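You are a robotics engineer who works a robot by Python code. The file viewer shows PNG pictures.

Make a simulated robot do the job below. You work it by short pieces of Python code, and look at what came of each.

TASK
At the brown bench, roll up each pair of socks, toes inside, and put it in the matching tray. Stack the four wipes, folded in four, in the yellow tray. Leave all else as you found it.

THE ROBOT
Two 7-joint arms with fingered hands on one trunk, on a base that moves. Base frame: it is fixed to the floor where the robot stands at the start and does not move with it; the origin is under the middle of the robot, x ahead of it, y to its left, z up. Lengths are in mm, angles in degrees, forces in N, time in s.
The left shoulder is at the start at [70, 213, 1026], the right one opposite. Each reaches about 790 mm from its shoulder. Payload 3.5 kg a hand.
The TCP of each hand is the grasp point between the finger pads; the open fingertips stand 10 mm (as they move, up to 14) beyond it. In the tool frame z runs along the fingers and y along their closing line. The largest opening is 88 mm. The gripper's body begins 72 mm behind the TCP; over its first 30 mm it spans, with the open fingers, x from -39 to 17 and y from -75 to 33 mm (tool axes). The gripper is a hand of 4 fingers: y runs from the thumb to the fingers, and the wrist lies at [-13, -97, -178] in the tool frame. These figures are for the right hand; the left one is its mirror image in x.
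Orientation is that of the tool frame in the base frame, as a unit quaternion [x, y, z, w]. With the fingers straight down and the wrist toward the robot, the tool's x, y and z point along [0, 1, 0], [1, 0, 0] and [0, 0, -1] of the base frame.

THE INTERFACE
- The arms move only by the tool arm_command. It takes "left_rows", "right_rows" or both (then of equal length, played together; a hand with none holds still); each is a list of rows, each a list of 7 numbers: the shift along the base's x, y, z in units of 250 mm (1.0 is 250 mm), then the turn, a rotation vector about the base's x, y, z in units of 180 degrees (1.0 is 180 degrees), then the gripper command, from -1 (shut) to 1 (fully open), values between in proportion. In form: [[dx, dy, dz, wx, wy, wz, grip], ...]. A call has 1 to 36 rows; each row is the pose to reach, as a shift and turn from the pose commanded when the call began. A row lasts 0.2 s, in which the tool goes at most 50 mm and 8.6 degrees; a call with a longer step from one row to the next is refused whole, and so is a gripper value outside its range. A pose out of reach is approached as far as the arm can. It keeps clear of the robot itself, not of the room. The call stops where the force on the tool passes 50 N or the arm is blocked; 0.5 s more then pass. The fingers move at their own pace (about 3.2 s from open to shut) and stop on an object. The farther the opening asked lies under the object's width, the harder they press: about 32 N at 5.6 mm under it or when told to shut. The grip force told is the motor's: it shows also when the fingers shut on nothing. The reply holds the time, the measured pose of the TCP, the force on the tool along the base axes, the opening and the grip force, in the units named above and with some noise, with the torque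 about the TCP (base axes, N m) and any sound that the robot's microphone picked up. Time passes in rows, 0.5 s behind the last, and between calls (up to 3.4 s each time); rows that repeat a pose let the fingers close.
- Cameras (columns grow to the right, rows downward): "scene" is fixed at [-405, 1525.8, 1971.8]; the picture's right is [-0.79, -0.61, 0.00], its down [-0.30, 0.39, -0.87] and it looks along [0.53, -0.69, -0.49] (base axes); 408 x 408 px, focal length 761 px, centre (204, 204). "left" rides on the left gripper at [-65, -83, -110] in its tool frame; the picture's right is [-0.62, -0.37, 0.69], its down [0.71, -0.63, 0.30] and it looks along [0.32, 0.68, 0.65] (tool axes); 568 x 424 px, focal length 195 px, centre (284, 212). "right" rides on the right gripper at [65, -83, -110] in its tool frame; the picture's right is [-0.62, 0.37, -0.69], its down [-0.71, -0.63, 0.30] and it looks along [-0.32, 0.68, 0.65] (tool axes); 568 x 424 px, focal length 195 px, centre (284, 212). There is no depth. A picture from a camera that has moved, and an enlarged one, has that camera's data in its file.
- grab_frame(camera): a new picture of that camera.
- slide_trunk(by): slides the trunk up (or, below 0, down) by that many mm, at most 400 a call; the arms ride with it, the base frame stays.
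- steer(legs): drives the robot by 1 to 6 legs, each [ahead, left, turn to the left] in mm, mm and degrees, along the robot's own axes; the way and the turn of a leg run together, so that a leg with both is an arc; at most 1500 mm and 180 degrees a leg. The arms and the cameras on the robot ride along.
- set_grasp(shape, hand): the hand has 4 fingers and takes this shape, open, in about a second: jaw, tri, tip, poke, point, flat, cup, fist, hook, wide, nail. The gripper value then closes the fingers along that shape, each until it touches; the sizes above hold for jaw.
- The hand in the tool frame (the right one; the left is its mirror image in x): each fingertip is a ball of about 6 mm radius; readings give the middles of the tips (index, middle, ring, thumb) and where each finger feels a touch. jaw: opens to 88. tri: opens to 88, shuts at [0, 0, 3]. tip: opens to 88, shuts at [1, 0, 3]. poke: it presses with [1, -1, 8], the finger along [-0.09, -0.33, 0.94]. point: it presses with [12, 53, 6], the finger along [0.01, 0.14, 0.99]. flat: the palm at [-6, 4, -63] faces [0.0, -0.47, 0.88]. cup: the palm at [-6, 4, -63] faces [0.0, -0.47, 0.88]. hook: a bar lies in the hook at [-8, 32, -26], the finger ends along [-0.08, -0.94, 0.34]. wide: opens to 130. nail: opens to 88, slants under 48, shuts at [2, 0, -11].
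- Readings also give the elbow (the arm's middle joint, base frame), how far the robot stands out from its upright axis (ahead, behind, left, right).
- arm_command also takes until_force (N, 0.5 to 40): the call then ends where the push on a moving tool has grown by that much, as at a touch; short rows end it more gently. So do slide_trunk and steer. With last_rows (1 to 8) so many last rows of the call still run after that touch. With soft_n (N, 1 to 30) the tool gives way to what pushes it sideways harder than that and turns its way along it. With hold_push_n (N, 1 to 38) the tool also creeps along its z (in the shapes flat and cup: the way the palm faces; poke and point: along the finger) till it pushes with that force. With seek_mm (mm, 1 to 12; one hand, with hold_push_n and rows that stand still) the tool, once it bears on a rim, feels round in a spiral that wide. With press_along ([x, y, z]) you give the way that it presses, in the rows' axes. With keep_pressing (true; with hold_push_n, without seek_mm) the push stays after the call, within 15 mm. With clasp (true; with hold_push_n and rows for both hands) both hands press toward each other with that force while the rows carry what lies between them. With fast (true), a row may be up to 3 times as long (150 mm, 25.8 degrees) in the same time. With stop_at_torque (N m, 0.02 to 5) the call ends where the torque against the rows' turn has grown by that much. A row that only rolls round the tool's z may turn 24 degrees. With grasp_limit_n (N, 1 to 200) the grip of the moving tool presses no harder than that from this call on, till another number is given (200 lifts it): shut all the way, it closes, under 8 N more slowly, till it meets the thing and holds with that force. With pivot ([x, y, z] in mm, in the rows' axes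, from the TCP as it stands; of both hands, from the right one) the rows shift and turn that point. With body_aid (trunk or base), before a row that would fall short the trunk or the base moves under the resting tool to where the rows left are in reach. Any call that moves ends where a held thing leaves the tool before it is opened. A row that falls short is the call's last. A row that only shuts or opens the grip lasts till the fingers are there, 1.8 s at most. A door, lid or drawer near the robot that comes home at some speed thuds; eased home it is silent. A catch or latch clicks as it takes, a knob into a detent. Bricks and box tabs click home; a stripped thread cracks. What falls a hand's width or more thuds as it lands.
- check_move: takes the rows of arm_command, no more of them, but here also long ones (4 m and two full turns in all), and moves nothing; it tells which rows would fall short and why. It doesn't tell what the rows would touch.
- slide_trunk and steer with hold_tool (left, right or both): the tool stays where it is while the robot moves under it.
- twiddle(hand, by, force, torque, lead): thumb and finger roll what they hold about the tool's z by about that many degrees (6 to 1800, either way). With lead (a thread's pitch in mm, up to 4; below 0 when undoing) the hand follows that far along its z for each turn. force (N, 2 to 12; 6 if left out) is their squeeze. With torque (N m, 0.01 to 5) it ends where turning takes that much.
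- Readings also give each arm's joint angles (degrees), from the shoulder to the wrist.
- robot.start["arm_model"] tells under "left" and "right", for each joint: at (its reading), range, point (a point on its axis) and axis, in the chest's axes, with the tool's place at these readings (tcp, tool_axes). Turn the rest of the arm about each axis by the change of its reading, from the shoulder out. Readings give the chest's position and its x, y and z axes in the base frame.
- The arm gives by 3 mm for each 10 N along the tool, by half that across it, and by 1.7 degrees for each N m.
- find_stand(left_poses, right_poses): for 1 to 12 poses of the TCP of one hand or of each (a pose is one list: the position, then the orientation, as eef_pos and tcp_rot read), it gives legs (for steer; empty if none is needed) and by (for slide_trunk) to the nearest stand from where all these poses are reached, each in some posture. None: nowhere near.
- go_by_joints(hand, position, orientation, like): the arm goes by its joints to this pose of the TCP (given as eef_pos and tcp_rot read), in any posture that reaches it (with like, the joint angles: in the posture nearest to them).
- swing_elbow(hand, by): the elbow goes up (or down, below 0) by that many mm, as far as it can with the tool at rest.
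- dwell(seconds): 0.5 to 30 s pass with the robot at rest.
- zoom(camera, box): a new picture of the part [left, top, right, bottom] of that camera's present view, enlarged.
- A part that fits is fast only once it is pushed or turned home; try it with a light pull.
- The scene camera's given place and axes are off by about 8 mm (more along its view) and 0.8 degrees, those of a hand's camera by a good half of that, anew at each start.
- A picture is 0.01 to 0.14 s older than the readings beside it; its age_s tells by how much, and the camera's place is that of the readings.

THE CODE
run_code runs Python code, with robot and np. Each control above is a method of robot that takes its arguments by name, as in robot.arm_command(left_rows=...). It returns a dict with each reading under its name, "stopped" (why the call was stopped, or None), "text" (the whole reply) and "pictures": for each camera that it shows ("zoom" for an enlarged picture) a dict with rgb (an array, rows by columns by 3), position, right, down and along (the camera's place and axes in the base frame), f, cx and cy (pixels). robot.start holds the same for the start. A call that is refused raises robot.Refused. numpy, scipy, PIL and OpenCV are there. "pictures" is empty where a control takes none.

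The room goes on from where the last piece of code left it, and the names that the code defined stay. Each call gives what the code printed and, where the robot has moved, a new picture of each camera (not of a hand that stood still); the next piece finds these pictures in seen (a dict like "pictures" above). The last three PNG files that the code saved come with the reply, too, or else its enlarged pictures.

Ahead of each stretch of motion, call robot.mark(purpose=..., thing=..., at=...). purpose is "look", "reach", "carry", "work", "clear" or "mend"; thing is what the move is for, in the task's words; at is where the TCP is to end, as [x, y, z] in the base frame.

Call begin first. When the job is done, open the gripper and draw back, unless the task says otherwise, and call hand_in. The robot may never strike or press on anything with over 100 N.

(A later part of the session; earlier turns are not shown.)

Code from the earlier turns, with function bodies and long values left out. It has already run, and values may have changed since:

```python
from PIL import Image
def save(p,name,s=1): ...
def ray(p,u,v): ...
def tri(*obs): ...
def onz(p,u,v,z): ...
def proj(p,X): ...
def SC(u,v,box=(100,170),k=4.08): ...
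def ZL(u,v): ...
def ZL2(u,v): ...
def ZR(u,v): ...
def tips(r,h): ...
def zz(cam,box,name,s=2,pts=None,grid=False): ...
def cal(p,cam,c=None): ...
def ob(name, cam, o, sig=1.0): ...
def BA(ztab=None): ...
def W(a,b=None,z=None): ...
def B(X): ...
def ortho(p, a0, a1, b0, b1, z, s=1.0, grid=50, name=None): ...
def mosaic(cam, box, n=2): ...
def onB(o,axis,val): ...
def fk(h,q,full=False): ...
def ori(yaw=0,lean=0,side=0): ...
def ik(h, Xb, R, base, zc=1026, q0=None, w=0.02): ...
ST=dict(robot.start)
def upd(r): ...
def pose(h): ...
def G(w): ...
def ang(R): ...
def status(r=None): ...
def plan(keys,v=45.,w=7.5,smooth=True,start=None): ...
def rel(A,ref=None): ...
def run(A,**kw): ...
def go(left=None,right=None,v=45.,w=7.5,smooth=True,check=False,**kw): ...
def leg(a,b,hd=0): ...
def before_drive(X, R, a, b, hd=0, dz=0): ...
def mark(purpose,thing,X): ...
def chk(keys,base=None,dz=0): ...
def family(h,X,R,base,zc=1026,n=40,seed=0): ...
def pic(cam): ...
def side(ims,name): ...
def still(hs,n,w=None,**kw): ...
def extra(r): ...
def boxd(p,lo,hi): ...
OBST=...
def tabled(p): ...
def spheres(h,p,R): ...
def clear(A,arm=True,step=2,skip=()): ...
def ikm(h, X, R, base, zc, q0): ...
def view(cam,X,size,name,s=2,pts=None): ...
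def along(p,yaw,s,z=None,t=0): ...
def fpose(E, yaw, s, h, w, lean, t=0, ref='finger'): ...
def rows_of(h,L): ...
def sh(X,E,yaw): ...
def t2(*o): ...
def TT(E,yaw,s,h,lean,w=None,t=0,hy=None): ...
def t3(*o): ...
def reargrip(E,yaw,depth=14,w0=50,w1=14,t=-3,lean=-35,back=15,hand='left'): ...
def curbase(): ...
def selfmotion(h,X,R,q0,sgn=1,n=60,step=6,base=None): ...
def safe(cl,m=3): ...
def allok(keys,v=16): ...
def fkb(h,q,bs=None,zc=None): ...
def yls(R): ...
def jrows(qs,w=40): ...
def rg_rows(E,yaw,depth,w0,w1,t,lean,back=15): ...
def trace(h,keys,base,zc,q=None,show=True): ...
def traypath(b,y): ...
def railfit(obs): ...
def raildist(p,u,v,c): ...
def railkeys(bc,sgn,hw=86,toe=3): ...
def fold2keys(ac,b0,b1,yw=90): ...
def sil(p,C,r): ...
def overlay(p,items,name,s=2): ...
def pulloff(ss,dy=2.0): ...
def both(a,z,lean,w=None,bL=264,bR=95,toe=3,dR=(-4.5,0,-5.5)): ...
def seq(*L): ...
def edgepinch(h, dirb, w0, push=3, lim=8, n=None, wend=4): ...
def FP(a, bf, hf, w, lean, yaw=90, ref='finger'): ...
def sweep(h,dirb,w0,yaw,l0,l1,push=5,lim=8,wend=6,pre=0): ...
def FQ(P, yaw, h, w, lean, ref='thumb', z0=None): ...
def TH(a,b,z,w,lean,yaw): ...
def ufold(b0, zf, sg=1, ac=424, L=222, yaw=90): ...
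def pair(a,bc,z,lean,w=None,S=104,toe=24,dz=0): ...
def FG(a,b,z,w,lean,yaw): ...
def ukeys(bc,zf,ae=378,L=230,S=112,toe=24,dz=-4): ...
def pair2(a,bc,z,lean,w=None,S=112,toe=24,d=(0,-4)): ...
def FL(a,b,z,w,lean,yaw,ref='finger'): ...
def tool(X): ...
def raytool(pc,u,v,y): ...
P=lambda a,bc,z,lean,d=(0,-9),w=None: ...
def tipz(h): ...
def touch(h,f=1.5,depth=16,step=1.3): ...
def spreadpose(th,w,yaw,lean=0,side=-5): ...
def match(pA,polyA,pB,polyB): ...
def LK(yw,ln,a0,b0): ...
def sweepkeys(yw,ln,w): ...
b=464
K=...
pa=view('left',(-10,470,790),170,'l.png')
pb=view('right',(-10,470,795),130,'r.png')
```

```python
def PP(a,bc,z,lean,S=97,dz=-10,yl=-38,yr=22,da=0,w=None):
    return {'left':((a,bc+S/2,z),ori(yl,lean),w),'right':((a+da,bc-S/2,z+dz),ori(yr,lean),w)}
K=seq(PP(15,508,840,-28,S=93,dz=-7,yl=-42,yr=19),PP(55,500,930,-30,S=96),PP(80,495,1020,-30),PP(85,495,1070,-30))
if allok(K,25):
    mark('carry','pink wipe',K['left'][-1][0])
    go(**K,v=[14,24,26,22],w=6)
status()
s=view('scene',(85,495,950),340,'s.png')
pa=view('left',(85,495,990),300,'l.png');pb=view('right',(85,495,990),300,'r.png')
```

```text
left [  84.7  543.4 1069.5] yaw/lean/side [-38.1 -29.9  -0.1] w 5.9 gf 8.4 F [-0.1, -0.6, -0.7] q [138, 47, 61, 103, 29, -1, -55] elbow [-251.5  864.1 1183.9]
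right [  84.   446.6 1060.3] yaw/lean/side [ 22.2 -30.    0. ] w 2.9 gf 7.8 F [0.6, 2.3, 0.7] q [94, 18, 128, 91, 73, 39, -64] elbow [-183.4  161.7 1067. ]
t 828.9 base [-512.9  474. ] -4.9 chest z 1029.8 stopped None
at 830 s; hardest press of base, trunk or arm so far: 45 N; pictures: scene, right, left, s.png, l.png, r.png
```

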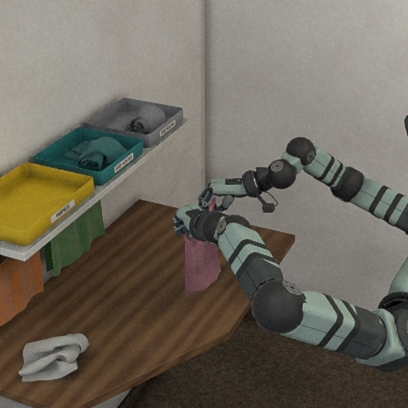

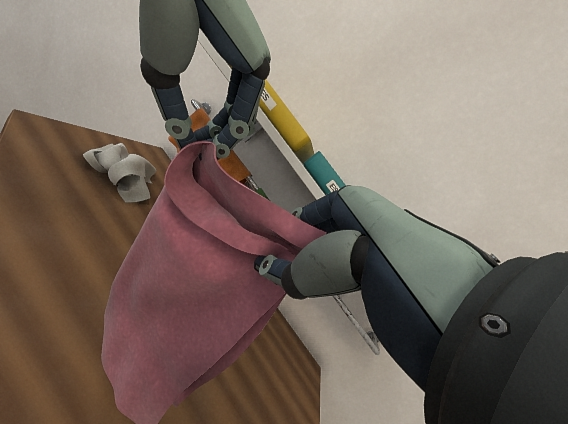

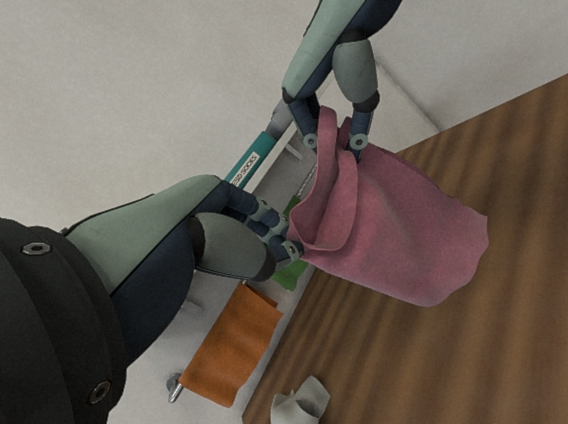

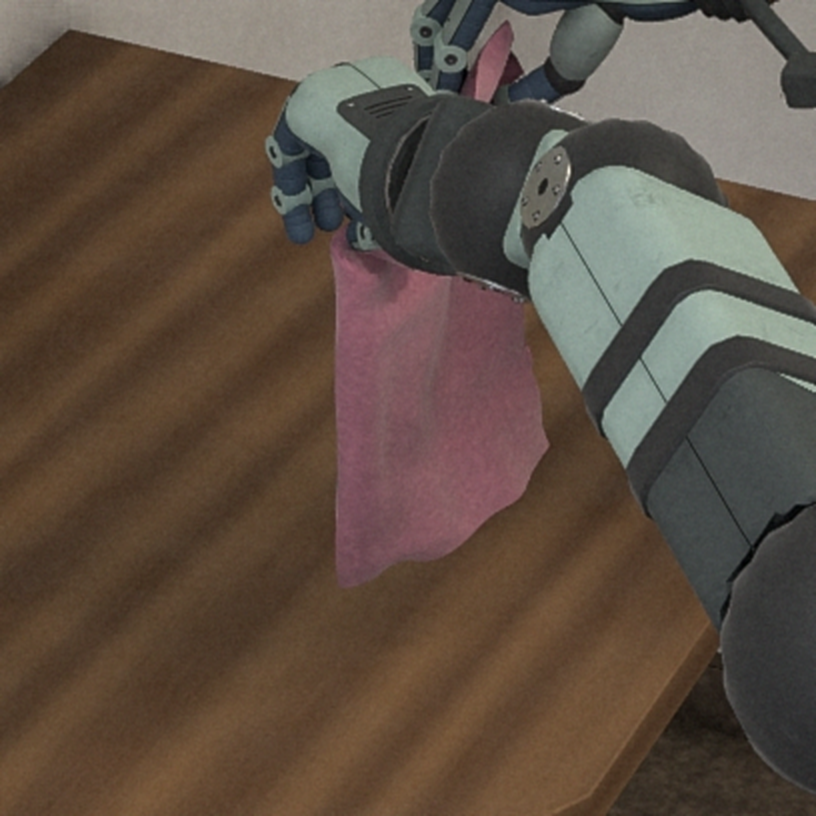

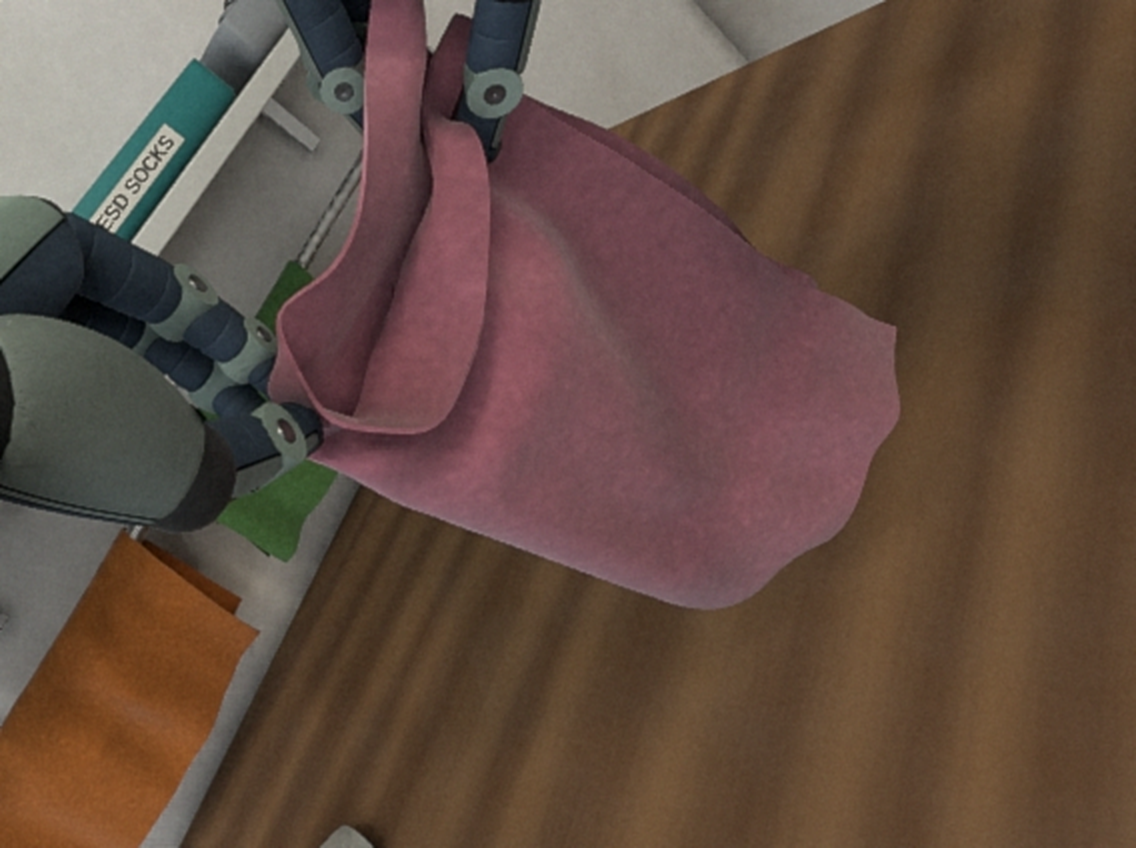

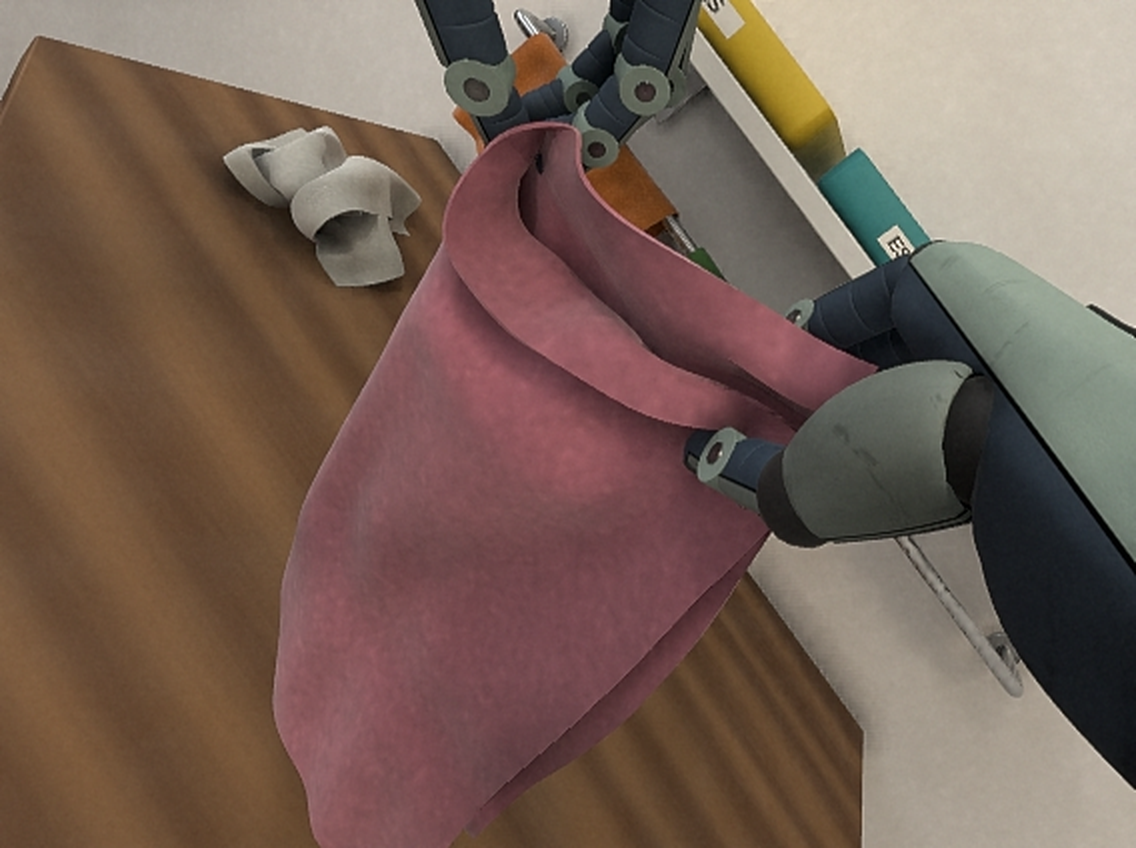

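```python
print('F outer',t3((s,550,445),(pa,896,327)))
print('M1',t3((s,343,588),(pa,715,608)),t3((s,343,588),(pb,275,705)),t3((s,343,588),(pa,745,598)))
print('mid',t3((s,450,557),(pa,840,530)))
print('inner F?',[onB((pb,472/2,835/2),0,a).round() for a in(80,100,120)])
print('bag',t3((pa,440,425),(pb,445,235)))
print('tops',t3((s,505,20),(pb,878,368)))
pl3=pic('left');Image.fromarray(pl3['rgb']).resize((1136,848),Image.BICUBIC).save('l.png')
```

```text
F outer (array([ 81.6, 361.7, 851.9]), [1.5, 1.5])
M1 (array([118.5, 497.9, 852.7]), [2.0, 2.0]) (array([122.3, 459.3, 814. ]), [15.2, 15.2]) (array([120.8, 486.7, 841.3]), [2.1, 2.1])
mid (array([ 87.6, 454.2, 848.8]), [1.1, 1.1])
inner F? [array([ 80., 387., 908.]), array([100., 375., 875.]), array([120., 364., 843.])]
bag (array([  61.6,  528.2, 1043.5]), [2.3, 2.3])
tops (array([  68.4,  440. , 1109.3]), [2.6, 2.6])
at 830 s; hardest press of base, trunk or arm so far: 45 N; pictures: l.png
```

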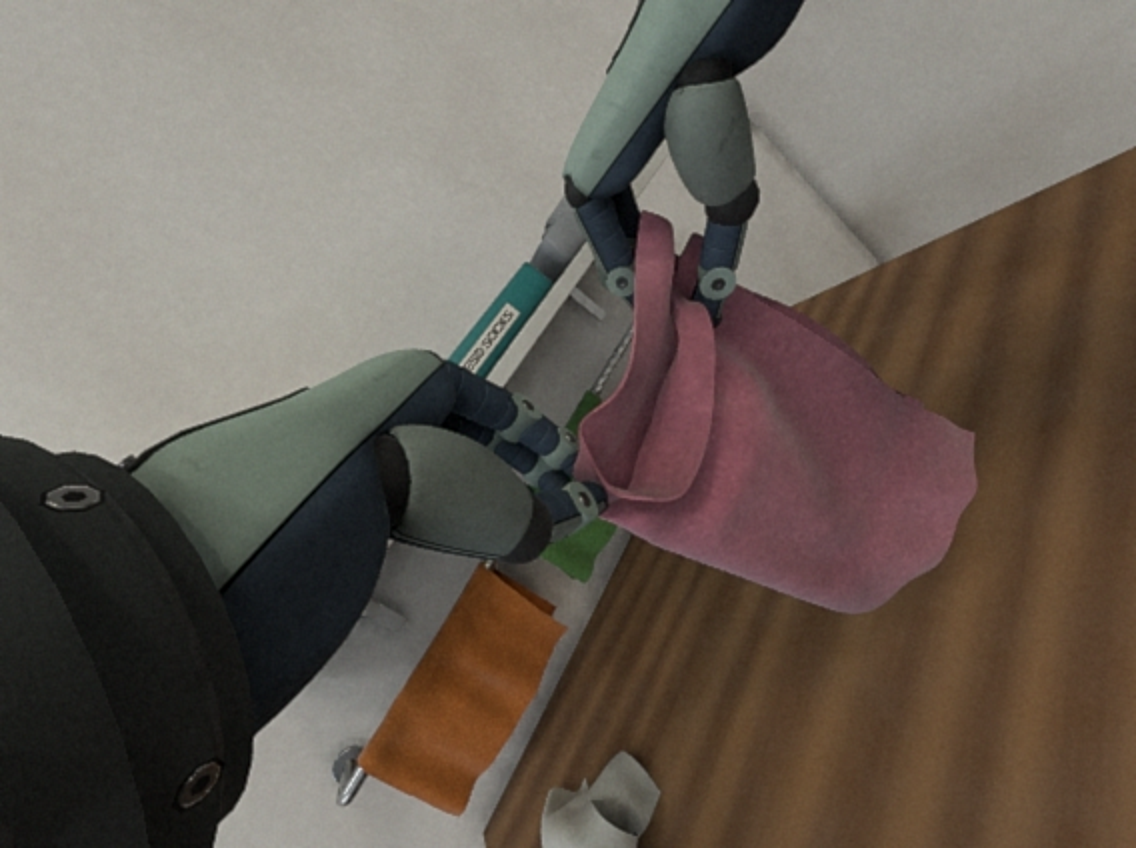

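```python
def flipkeys(bc=690,dzs=0):
    pts=[(470,1372,-30,-28,0),(472,1355,-30,-28,0),(445,1338,-30,-28,0),(400,1292,-30,-28,0),(352,1243,-28,-27,-3),(338,1218,-24,-24,-5),(340,1198,-20,-16,-10),(362,1177,-16,-8,-16),(397,1162,-12,-4,-20),(428,1152,-10,-2,-22),(452,1147,-8,-2,-22)]
    return seq(*[PP(a,bc,z+dzs,ln,S=95,dz=dz,da=da,yl=-36,yr=22) for a,z,ln,dz,da in pts])
K=flipkeys()
K0=seq(PP(130,690,1372,-30,S=95,dz=-28,yl=-36),PP(300,690,1372,-30,S=95,dz=-28,yl=-36))
KK={h:K0[h]+K[h] for h in K}
for dz in(100,150,200):
    for bs in[(-230,680,0),(-200,680,0)]:
        print(dz,bs,chk(KK,base=bs,dz=dz)[:260])
```

```text
100 (-230, 680, 0) left hand would fall short: row 3, 4 (row 3: the arm is stretched; short by 20.0 mm and 0.0 degrees; another posture of the arm reaches the last pose; with body_aid the robot looks for a place from which the rows are in reach)
100 (-200, 680, 0) every row is in reach
150 (-230, 680, 0) every row is in reach
150 (-200, 680, 0) every row is in reach
200 (-230, 680, 0) every row is in reach
200 (-200, 680, 0) every row is in reach
at 830 s; hardest press of base, trunk or arm so far: 45 N; pictures: scene
```

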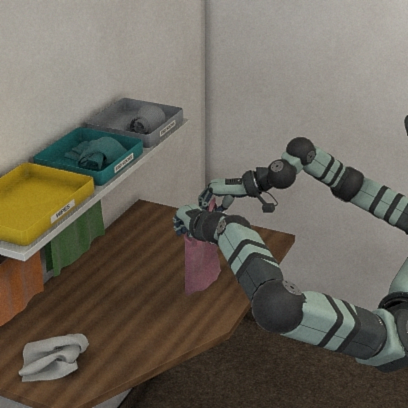

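```python
T=PP(300,690,1415,-30,S=95,dz=-28,yl=-36)
pre={h:before_drive(T[h][0],T[h][1],-230,680,0,dz=150) for h in T}
K={h:[(pre[h][0],pre[h][1],None)] for h in pre};print({h:np.round(pre[h][0]) for h in pre})
if allok(K,30):
    mark('carry','pink wipe',T['left'][0])
    go(**K,v=30,w=6)
    upd(robot.slide_trunk(by=150))
    upd(robot.steer(legs=[leg(-230,680,0)]));print(ST['stopped'])
status()
s=view('scene',(300,690,1290),380,'s.png')
pl3=pic('left');Image.fromarray(pl3['rgb']).resize((1136,848),Image.BICUBIC).save('l.png')
pr3=pic('right');Image.fromarray(pr3['rgb']).resize((1136,848),Image.BICUBIC).save('r.png')
```

```text
{'left': array([  20.,  486., 1265.]), 'right': array([  12.,  391., 1237.])}
None
left [ 288.5  746.6 1414.6] yaw/lean/side [-35.4 -30.    0.2] w 5.9 gf 7.5 F [-0.4, -0.6, -0.5] q [155, 30, 71, 81, 45, -24, -47] elbow [ -50.9 1021.2 1419.1]
right [ 290.   650.8 1386.3] yaw/lean/side [ 22.3 -29.9  -0.1] w 2.7 gf 8.0 F [0.7, 2.6, 0.7] q [136, 24, 105, 82, 78, 7, -46] elbow [  18.7  377.8 1386.8]
t 838.4 base [-243.7  684.5] 0.4 chest z 1178.9 stopped None
at 841 s; hardest press of base, trunk or arm so far: 45 N; pictures: scene, right, left, s.png, l.png, r.png
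```

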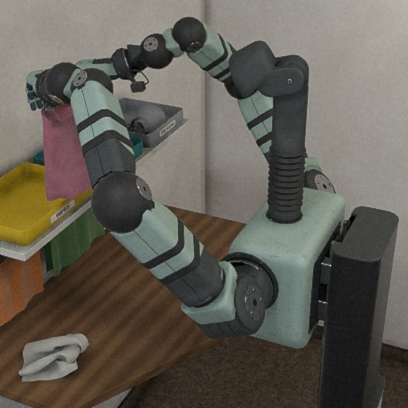

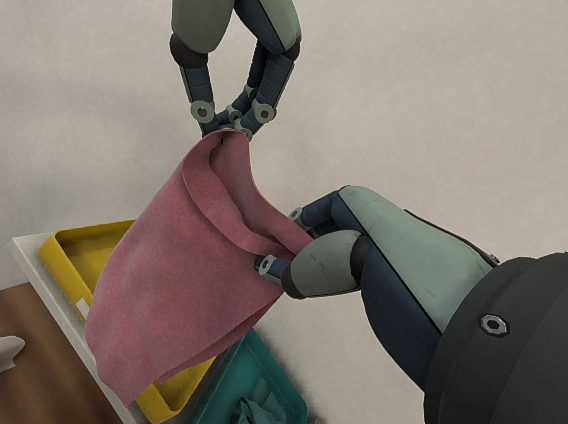

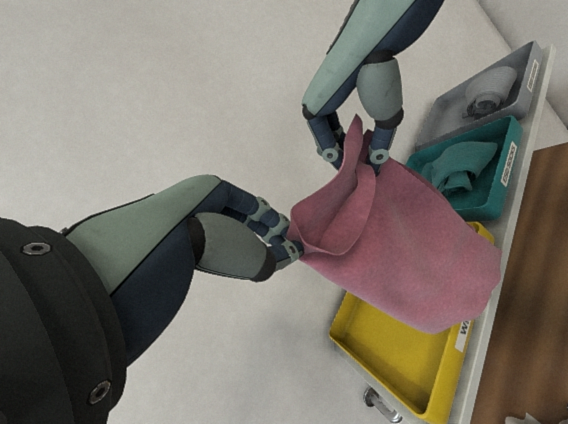

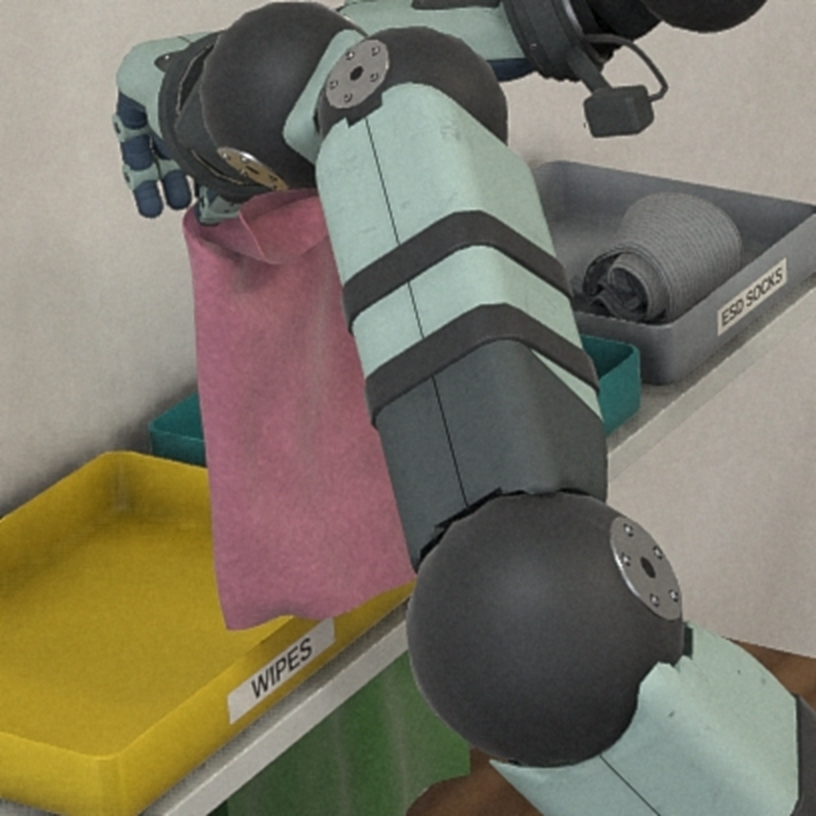

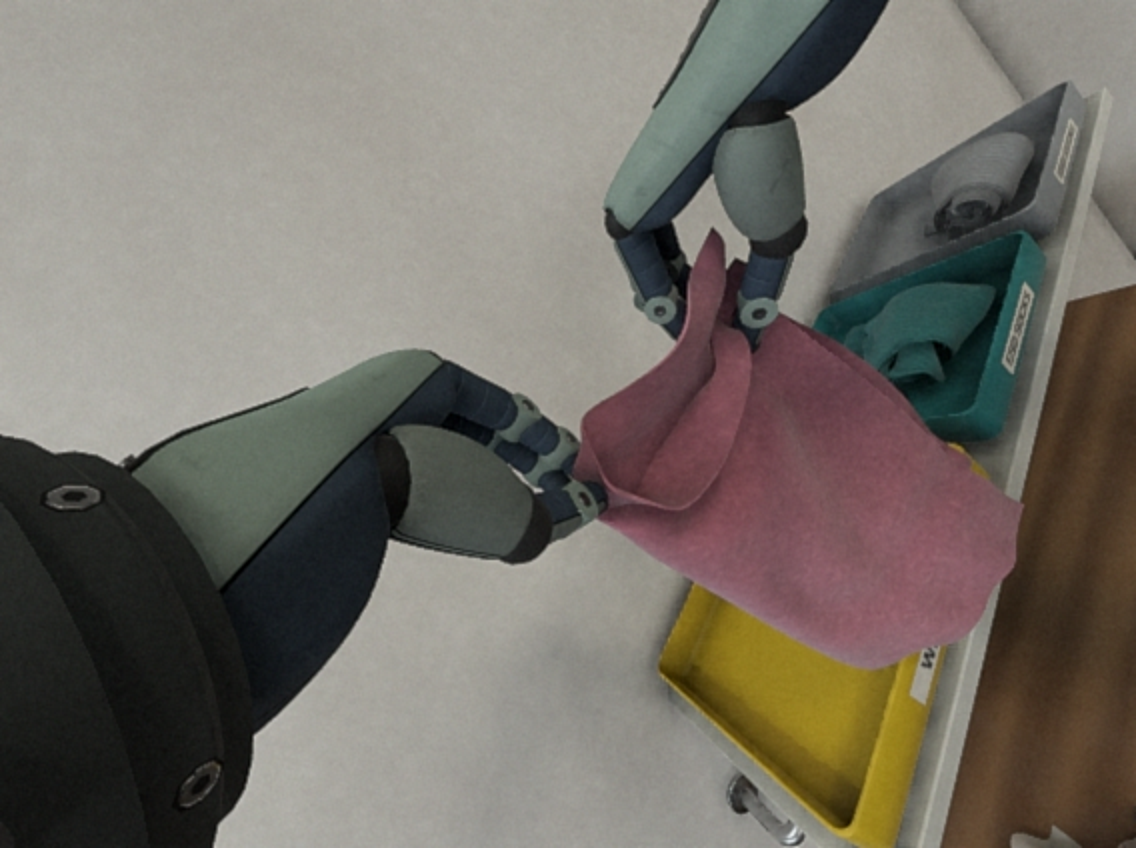

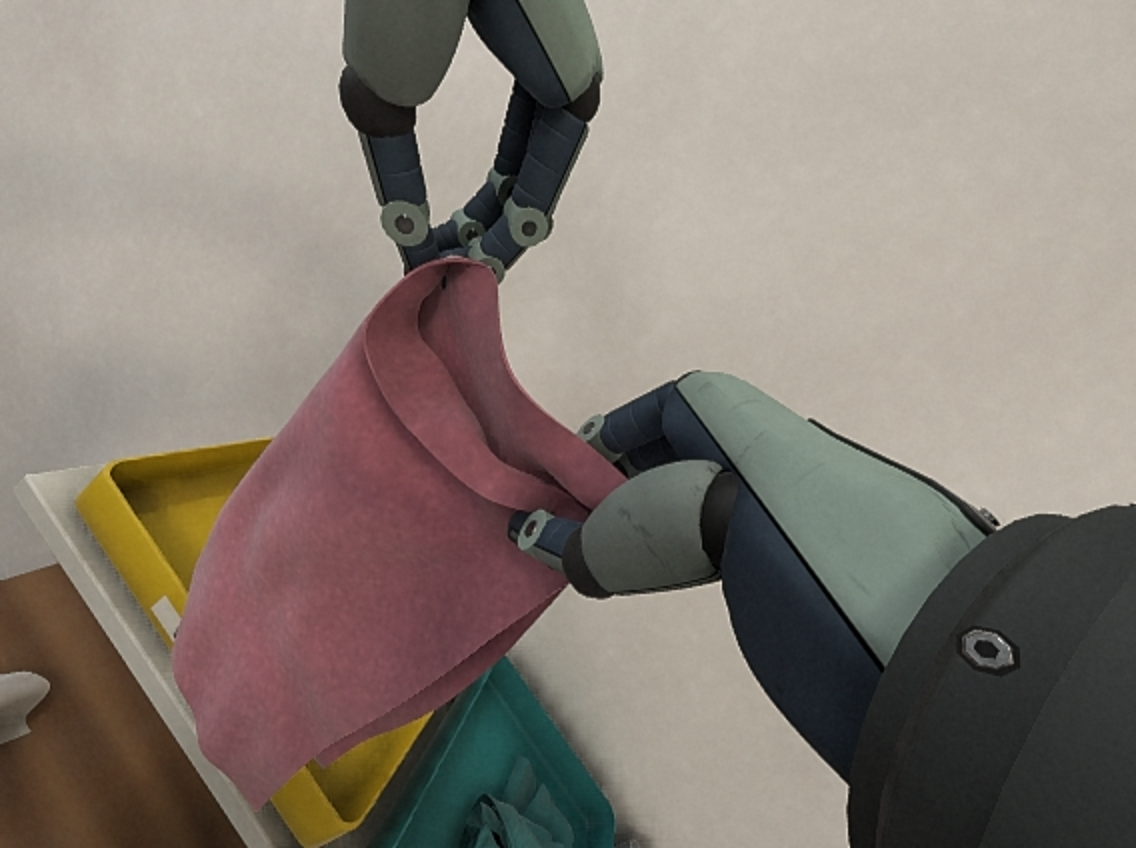

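```python
import inspect
status()
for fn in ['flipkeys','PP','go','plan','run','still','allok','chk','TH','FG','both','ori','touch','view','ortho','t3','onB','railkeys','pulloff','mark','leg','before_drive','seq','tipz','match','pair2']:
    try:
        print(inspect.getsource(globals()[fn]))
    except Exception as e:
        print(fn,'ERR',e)
```

```text
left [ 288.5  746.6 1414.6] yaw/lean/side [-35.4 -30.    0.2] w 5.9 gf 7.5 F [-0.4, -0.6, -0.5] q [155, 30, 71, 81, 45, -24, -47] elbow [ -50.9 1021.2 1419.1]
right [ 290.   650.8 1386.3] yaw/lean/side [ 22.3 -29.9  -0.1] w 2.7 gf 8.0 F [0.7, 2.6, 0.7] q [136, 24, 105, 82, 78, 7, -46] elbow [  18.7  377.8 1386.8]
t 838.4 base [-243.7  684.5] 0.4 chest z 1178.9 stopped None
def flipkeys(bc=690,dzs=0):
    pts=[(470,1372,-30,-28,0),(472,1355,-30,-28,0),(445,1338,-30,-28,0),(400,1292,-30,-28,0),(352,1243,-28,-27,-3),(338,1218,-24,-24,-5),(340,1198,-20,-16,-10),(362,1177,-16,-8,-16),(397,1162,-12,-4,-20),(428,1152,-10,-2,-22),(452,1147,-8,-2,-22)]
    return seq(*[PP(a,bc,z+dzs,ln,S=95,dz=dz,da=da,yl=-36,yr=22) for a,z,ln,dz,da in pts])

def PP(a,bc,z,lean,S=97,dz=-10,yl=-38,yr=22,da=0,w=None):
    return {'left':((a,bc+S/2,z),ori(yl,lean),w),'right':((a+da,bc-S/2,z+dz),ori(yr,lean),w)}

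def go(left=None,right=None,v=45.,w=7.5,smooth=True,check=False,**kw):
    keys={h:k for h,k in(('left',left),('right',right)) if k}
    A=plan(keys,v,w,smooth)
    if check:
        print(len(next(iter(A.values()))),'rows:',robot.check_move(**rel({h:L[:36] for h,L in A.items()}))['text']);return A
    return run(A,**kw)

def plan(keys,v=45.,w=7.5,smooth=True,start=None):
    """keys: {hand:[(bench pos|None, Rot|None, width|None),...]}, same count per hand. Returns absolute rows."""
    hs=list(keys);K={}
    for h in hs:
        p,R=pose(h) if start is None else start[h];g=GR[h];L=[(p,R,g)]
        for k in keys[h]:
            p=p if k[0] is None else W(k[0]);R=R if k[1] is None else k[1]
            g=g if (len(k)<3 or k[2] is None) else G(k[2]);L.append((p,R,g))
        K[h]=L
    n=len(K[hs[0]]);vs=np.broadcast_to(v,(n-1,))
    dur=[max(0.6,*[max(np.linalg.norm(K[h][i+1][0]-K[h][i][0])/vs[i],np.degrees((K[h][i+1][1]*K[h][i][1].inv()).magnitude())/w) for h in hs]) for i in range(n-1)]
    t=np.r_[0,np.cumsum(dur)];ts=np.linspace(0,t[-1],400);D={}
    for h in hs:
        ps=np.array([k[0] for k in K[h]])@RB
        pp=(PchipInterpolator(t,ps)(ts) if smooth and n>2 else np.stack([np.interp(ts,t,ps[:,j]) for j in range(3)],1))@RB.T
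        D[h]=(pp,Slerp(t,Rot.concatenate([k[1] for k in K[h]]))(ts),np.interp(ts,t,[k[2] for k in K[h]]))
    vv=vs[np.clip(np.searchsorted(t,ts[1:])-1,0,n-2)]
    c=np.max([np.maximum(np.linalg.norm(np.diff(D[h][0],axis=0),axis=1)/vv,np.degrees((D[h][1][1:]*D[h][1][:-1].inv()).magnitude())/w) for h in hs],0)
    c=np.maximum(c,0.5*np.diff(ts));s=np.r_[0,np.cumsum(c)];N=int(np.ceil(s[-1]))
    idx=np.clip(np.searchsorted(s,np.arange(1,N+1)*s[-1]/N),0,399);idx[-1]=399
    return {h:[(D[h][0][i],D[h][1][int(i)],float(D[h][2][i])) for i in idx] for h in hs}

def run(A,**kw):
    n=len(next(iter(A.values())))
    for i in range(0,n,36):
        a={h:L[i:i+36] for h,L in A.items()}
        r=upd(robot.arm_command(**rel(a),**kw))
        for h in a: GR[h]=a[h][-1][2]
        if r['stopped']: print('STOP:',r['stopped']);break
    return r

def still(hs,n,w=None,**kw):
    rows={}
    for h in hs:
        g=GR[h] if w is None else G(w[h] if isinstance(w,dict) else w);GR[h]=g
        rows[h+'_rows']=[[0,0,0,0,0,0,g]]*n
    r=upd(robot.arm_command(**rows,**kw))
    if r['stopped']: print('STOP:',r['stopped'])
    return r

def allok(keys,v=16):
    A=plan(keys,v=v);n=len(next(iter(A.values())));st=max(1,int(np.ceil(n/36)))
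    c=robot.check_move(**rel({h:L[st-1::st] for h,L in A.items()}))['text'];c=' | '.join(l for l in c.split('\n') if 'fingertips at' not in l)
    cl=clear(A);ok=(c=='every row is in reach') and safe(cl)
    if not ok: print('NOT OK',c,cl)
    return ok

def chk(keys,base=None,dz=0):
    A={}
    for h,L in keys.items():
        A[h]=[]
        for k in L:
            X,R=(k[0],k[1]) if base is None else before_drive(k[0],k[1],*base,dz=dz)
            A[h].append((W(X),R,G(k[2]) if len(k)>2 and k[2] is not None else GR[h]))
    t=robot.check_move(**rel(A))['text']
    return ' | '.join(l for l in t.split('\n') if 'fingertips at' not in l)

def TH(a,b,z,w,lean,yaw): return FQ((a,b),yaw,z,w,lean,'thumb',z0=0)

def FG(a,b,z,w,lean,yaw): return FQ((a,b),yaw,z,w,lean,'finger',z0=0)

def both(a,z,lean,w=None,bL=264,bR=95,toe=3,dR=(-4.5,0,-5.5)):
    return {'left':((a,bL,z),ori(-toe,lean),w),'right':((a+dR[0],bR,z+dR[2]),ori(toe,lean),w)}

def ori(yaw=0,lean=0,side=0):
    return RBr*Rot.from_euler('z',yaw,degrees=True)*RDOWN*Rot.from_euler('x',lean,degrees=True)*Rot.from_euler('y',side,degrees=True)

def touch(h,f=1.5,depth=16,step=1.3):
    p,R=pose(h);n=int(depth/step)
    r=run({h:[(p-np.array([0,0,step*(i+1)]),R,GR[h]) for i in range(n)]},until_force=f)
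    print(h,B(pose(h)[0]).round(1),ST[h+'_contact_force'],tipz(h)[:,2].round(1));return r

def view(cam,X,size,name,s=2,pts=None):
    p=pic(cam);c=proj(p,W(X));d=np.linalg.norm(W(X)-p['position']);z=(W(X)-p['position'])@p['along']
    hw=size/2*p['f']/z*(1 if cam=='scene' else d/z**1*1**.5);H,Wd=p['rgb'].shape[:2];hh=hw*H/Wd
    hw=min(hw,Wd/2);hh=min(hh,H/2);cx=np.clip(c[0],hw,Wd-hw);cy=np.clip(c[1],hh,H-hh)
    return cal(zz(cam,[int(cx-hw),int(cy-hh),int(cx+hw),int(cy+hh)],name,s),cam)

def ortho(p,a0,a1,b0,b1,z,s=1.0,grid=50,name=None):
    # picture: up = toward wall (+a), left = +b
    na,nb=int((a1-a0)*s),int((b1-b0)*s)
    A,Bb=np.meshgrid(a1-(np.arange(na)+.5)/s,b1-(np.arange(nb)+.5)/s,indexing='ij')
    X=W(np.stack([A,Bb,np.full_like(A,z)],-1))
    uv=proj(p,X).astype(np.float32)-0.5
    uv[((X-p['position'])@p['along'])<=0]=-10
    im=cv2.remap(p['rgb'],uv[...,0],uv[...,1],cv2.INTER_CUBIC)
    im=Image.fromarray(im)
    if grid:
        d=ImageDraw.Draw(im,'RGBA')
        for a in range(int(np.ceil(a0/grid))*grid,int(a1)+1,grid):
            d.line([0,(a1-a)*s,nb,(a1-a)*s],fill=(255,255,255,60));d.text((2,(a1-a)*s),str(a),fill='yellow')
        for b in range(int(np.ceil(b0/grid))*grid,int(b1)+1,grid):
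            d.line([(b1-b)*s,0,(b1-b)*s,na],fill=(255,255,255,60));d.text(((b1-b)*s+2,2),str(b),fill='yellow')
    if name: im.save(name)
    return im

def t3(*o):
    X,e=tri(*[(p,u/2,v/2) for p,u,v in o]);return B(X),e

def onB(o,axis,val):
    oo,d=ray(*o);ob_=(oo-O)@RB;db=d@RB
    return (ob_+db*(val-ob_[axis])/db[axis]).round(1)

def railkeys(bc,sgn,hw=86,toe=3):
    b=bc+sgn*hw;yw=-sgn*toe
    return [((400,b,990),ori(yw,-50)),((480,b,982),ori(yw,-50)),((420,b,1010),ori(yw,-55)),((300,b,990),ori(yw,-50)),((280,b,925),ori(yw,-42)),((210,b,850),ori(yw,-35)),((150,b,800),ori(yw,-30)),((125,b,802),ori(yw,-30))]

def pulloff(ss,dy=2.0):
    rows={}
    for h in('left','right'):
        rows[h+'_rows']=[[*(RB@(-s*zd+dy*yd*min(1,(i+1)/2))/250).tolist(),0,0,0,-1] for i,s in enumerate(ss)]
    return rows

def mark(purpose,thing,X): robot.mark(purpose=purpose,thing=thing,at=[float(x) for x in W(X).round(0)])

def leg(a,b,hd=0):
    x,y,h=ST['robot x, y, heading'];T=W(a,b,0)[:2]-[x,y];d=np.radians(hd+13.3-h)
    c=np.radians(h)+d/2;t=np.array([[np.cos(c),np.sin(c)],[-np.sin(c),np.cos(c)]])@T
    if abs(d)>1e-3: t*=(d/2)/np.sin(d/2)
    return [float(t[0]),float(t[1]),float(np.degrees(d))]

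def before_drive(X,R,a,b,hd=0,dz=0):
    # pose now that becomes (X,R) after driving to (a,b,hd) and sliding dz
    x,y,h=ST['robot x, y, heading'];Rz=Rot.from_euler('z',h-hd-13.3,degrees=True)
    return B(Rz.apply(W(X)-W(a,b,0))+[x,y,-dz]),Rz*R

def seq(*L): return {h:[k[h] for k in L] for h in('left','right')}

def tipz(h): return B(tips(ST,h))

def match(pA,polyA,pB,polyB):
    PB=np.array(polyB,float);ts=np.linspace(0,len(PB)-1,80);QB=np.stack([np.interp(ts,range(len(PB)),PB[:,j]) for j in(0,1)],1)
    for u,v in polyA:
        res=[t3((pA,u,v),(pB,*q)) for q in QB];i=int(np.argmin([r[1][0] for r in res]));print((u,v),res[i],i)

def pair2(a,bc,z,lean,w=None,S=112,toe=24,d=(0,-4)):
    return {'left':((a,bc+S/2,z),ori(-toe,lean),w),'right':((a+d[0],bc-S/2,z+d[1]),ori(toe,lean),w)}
at 841 s; hardest press of base, trunk or arm so far: 45 N; pictures: none, as the robot has not moved
```

```python
p=view('scene',(330,690,1250),520,'s.png')
Image.fromarray(pic('left')['rgb']).resize((1136,848),Image.BICUBIC).save('l.png')
Image.fromarray(pic('right')['rgb']).resize((1136,848),Image.BICUBIC).save('r.png')
K=flipkeys(690,0)
K0=seq(PP(400,694,1412,-30,S=95,dz=-28,yl=-36,yr=22),PP(470,690,1400,-30,S=95,dz=-28,yl=-36,yr=22))
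KK={h:K0[h]+K[h] for h in K}
print(allok(KK))
print(OBST)
```

```text
NOT OK left hand would fall short: row 11, 12, 13 (row 11: the arm is stretched; short by 17.0 mm and 0.0 degrees; another posture of the arm reaches the last pose; with body_aid the robot looks for a place from which the rows are in reach) {'left': {'IKerr': (9.5, 11), 'trays': (24, 'knuckle', 35)}, 'right': {'trays': (22, 'knuckle', 35)}}
False
{'shelf': ((317, 56, 1100), (530, 835, 1119)), 'trays': ((323, 73, 1119), (530, 820, 1163)), 'wall': ((530, -2000, 0), (600, 3000, 3000)), 'rail': ((457, 10, 974), (475, 900, 992)), 'brk1': ((440, 160, 1015), (530, 182, 1100)), 'brk2': ((440, 705, 1015), (530, 735, 1100)), 'sidewall': ((-3000, -600, 0), (600, -490, 3000))}
at 841 s; hardest press of base, trunk or arm so far: 45 N; pictures: scene, s.png, l.png, r.png
```

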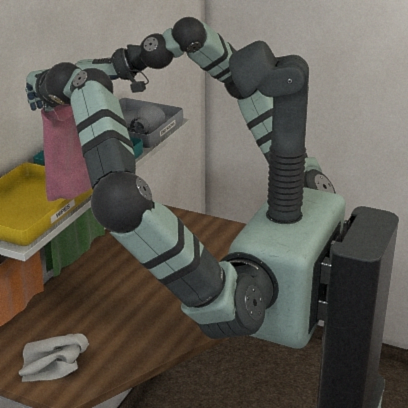

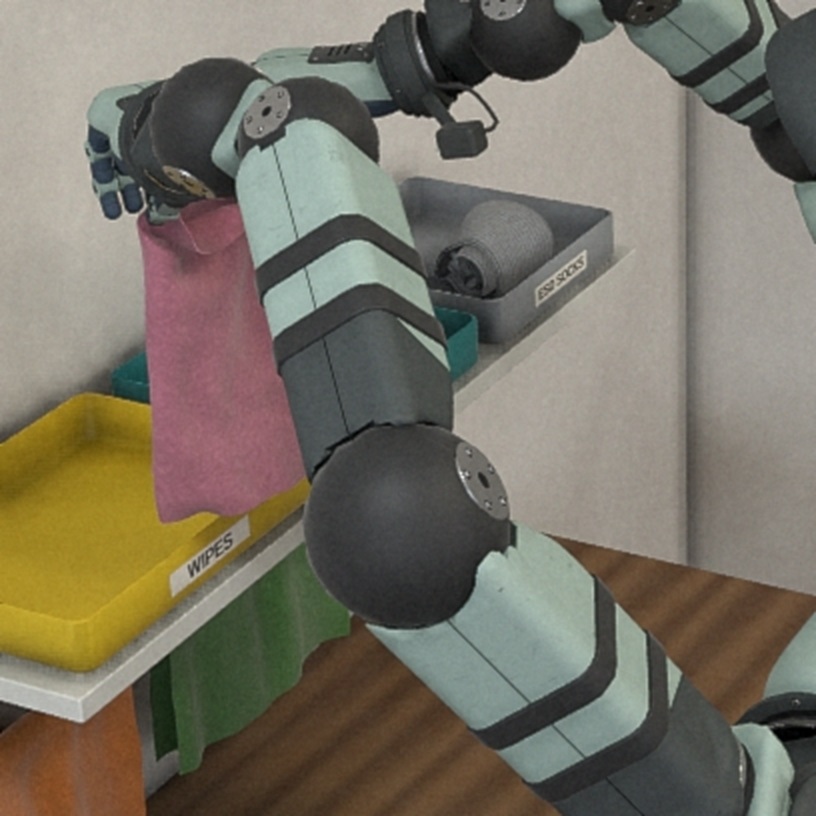

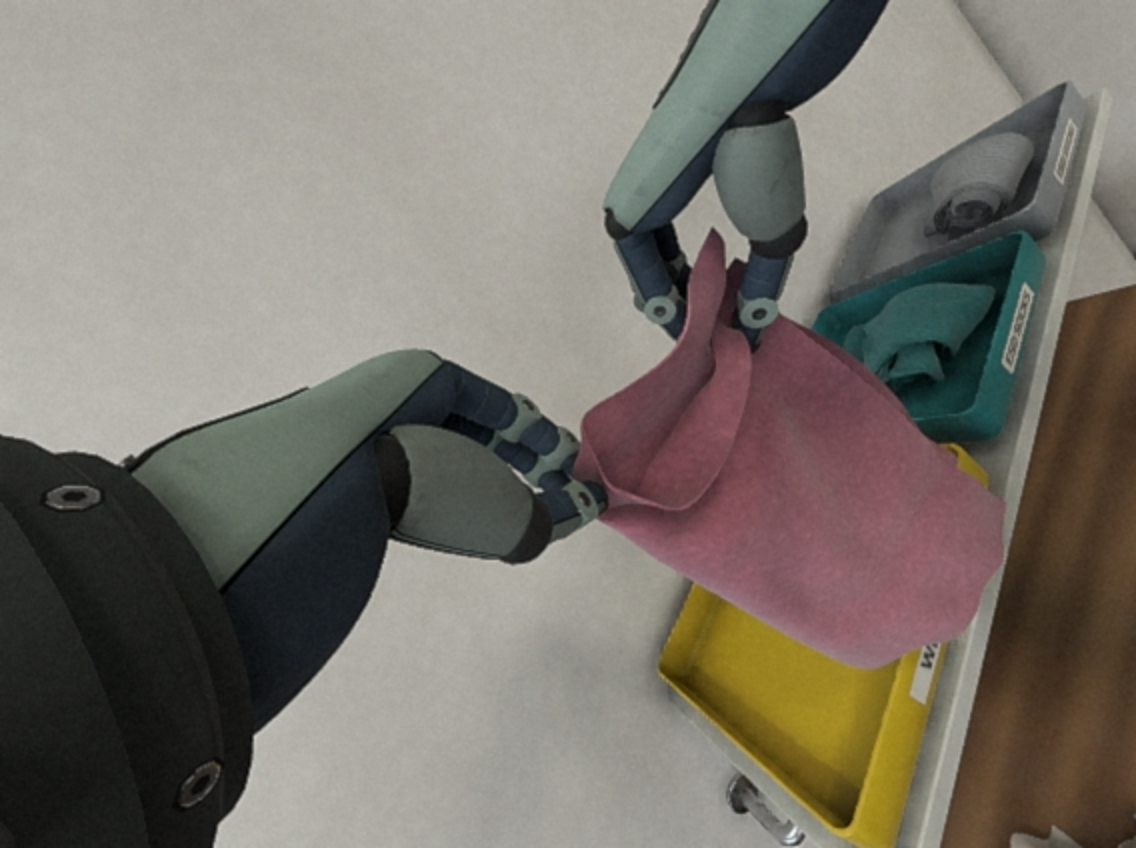

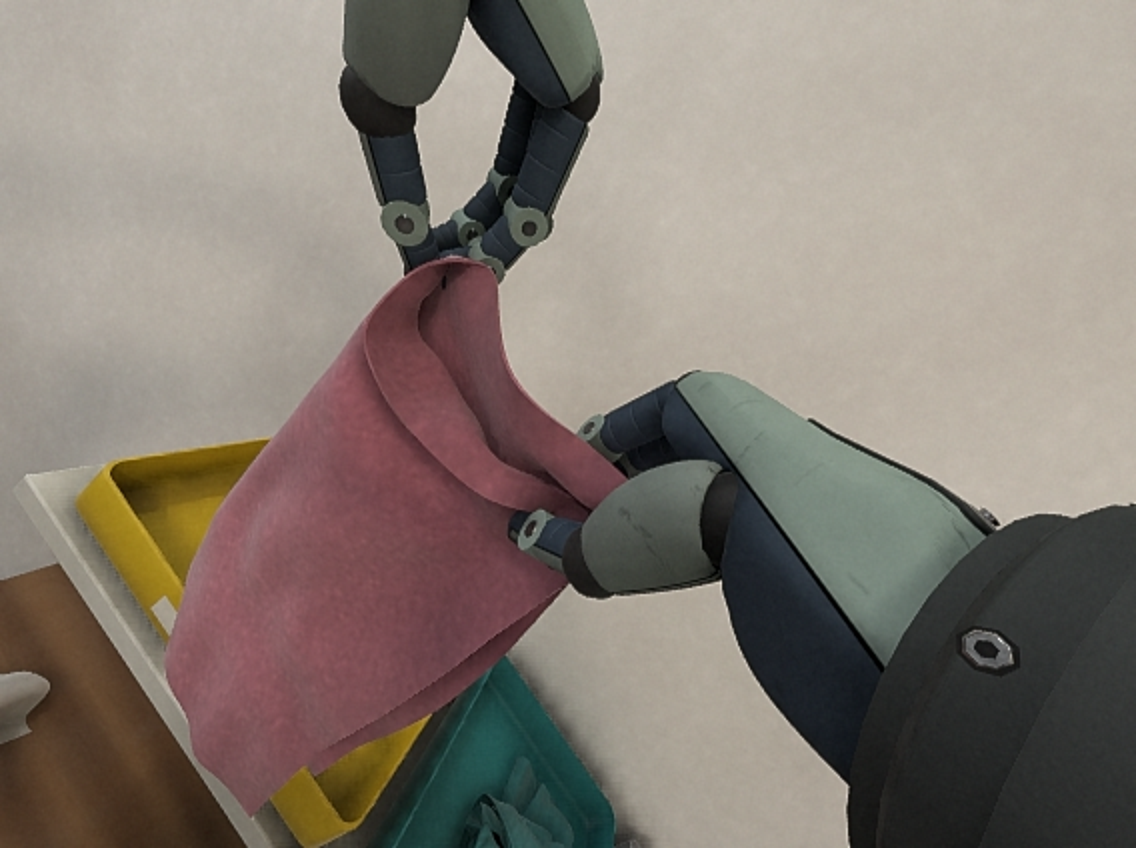

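```python
print({k:v for k,v in ST.items() if 'stand' in k or 'out' in k})
for ab in (-230,-220):
    print(ab,chk(KK,base=(ab,684.5,0.4)))
print([k for k in ST.keys()])
```

```text
{'stands out': [560.0, 260.0, 410.0, 380.0], "left joints allow a turn about the tool's z of": [80.0, -80.0], "right joints allow a turn about the tool's z of": [70.0, -100.0], 'left hand out of reach, approached as far as the arm can': 'row 4 (row 4: the arm is stretched; short by 5.0 mm and 0.0 degrees)', 'right hand out of reach, approached as far as the arm can': 'row 1'}
-230 left hand would fall short: row 2 (row 2: the arm is stretched; short by 6.0 mm and 0.0 degrees; another posture of the arm reaches the last pose; with body_aid the robot looks for a place from which the rows are in reach)
-220 every row is in reach
['stopped', 'text', 'time', 'left_eef_pos', 'left_tcp_rot', 'left_contact_force', 'left_wrist_torque', 'left_width', 'left_gripper_force', 'left_shape', 'left_fingertips', 'left_joint angles', 'left_elbow', 'right_eef_pos', 'right_tcp_rot', 'right_contact_force', 'right_wrist_torque', 'right_width', 'right_gripper_force', 'right_shape', 'right_fingertips', 'right_joint angles', 'right_elbow', 'trunk travel left (down, up)', 'robot x, y, heading', 'stands out', 'chest position', 'chest axes', 'pictures', 'arm_model', "left joints allow a turn about the tool's z of", "right joints allow a turn about the tool's z of", 'left_mean force', 'right_mean force', 'the right wrist leant on something, up to 47 N', 'hardest press of base, trunk or arm so far', 'stops so far', 'stopped in row 6 (right hand)', 'the right wrist leant on something, up to 9 N', 'left hand out of reach, approached as far as the arm can', 'stopped in row 7 (left hand)', 'left_touch', 'stopped in row 4 (left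 hand)', 'right_touch', 'right hand out of reach, approached as far as the arm can', 'stopped in row 7 (right hand)', 'stopped in row 6 (left hand)', 'stopped in row 3 (right hand)', 'stopped in row 8 (right hand)', 'stopped in row 5 (right hand)', 'stopped in row 9 (left hand)', 'stopped in row 12 (right hand)']
at 841 s; hardest press of base, trunk or arm so far: 45 N; pictures: scene
```

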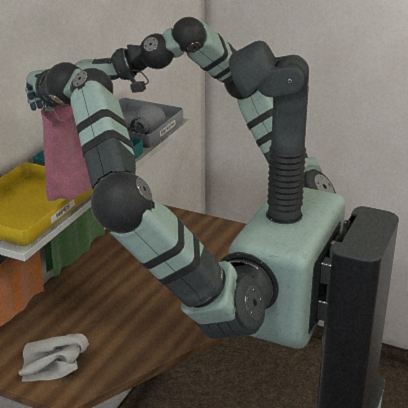

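```python
print(ST['trunk travel left (down, up)'])
def mk(pts,bc=690,dzs=0): return seq(*[PP(a,bc,z+dzs,ln,S=95,dz=dz,da=da,yl=-36,yr=22) for a,z,ln,dz,da in pts])
for ln in (-34,-38,-42):
    K1=mk([(375,1412,-32,-28,0),(445,1390,ln,-28,0),(468,1370,ln,-28,0),(470,1355,ln,-28,0)])
    print(ln,allok(K1))
```

```text
[-742.0, 98.0]
-34 True
-38 True
-42 True
at 841 s; hardest press of base, trunk or arm so far: 45 N; pictures: scene
```

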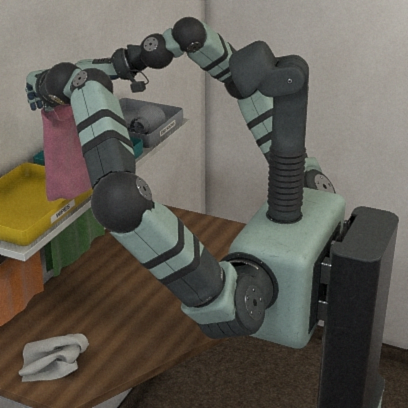

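```python
K1=mk([(375,1412,-32,-28,0),(445,1392,-34,-28,0),(468,1372,-34,-28,0)])
mark('carry','pink wipe',(468,737,1372))
if allok(K1):
    go(**K1,v=[26,22,14])
status()
ps=view('scene',(430,690,1230),420,'s.png')
pl=view('left',(460,690,1150),380,'l.png');pr=view('right',(460,690,1150),380,'r.png')
```

```text
left [ 468.2  737.  1371.7] yaw/lean/side [-36.1 -34.2   0.2] w 5.9 gf 7.5 F [0.1, -0.9, -0.6] q [131, 7, 60, 32, 24, -37, -57] elbow [  59.7  911.8 1360. ]
right [ 466.6  642.5 1343.9] yaw/lean/side [ 22.  -34.    0.1] w 2.7 gf 8.2 F [0.4, 2.5, 0.9] q [126, 12, 87, 46, 49, -2, -68] elbow [  69.1  439.  1351. ]
t 844.4 base [-243.6  684.6] 0.4 chest z 1179.0 stopped None
at 846 s; hardest press of base, trunk or arm so far: 45 N; pictures: scene, right, left, s.png, l.png, r.png
```

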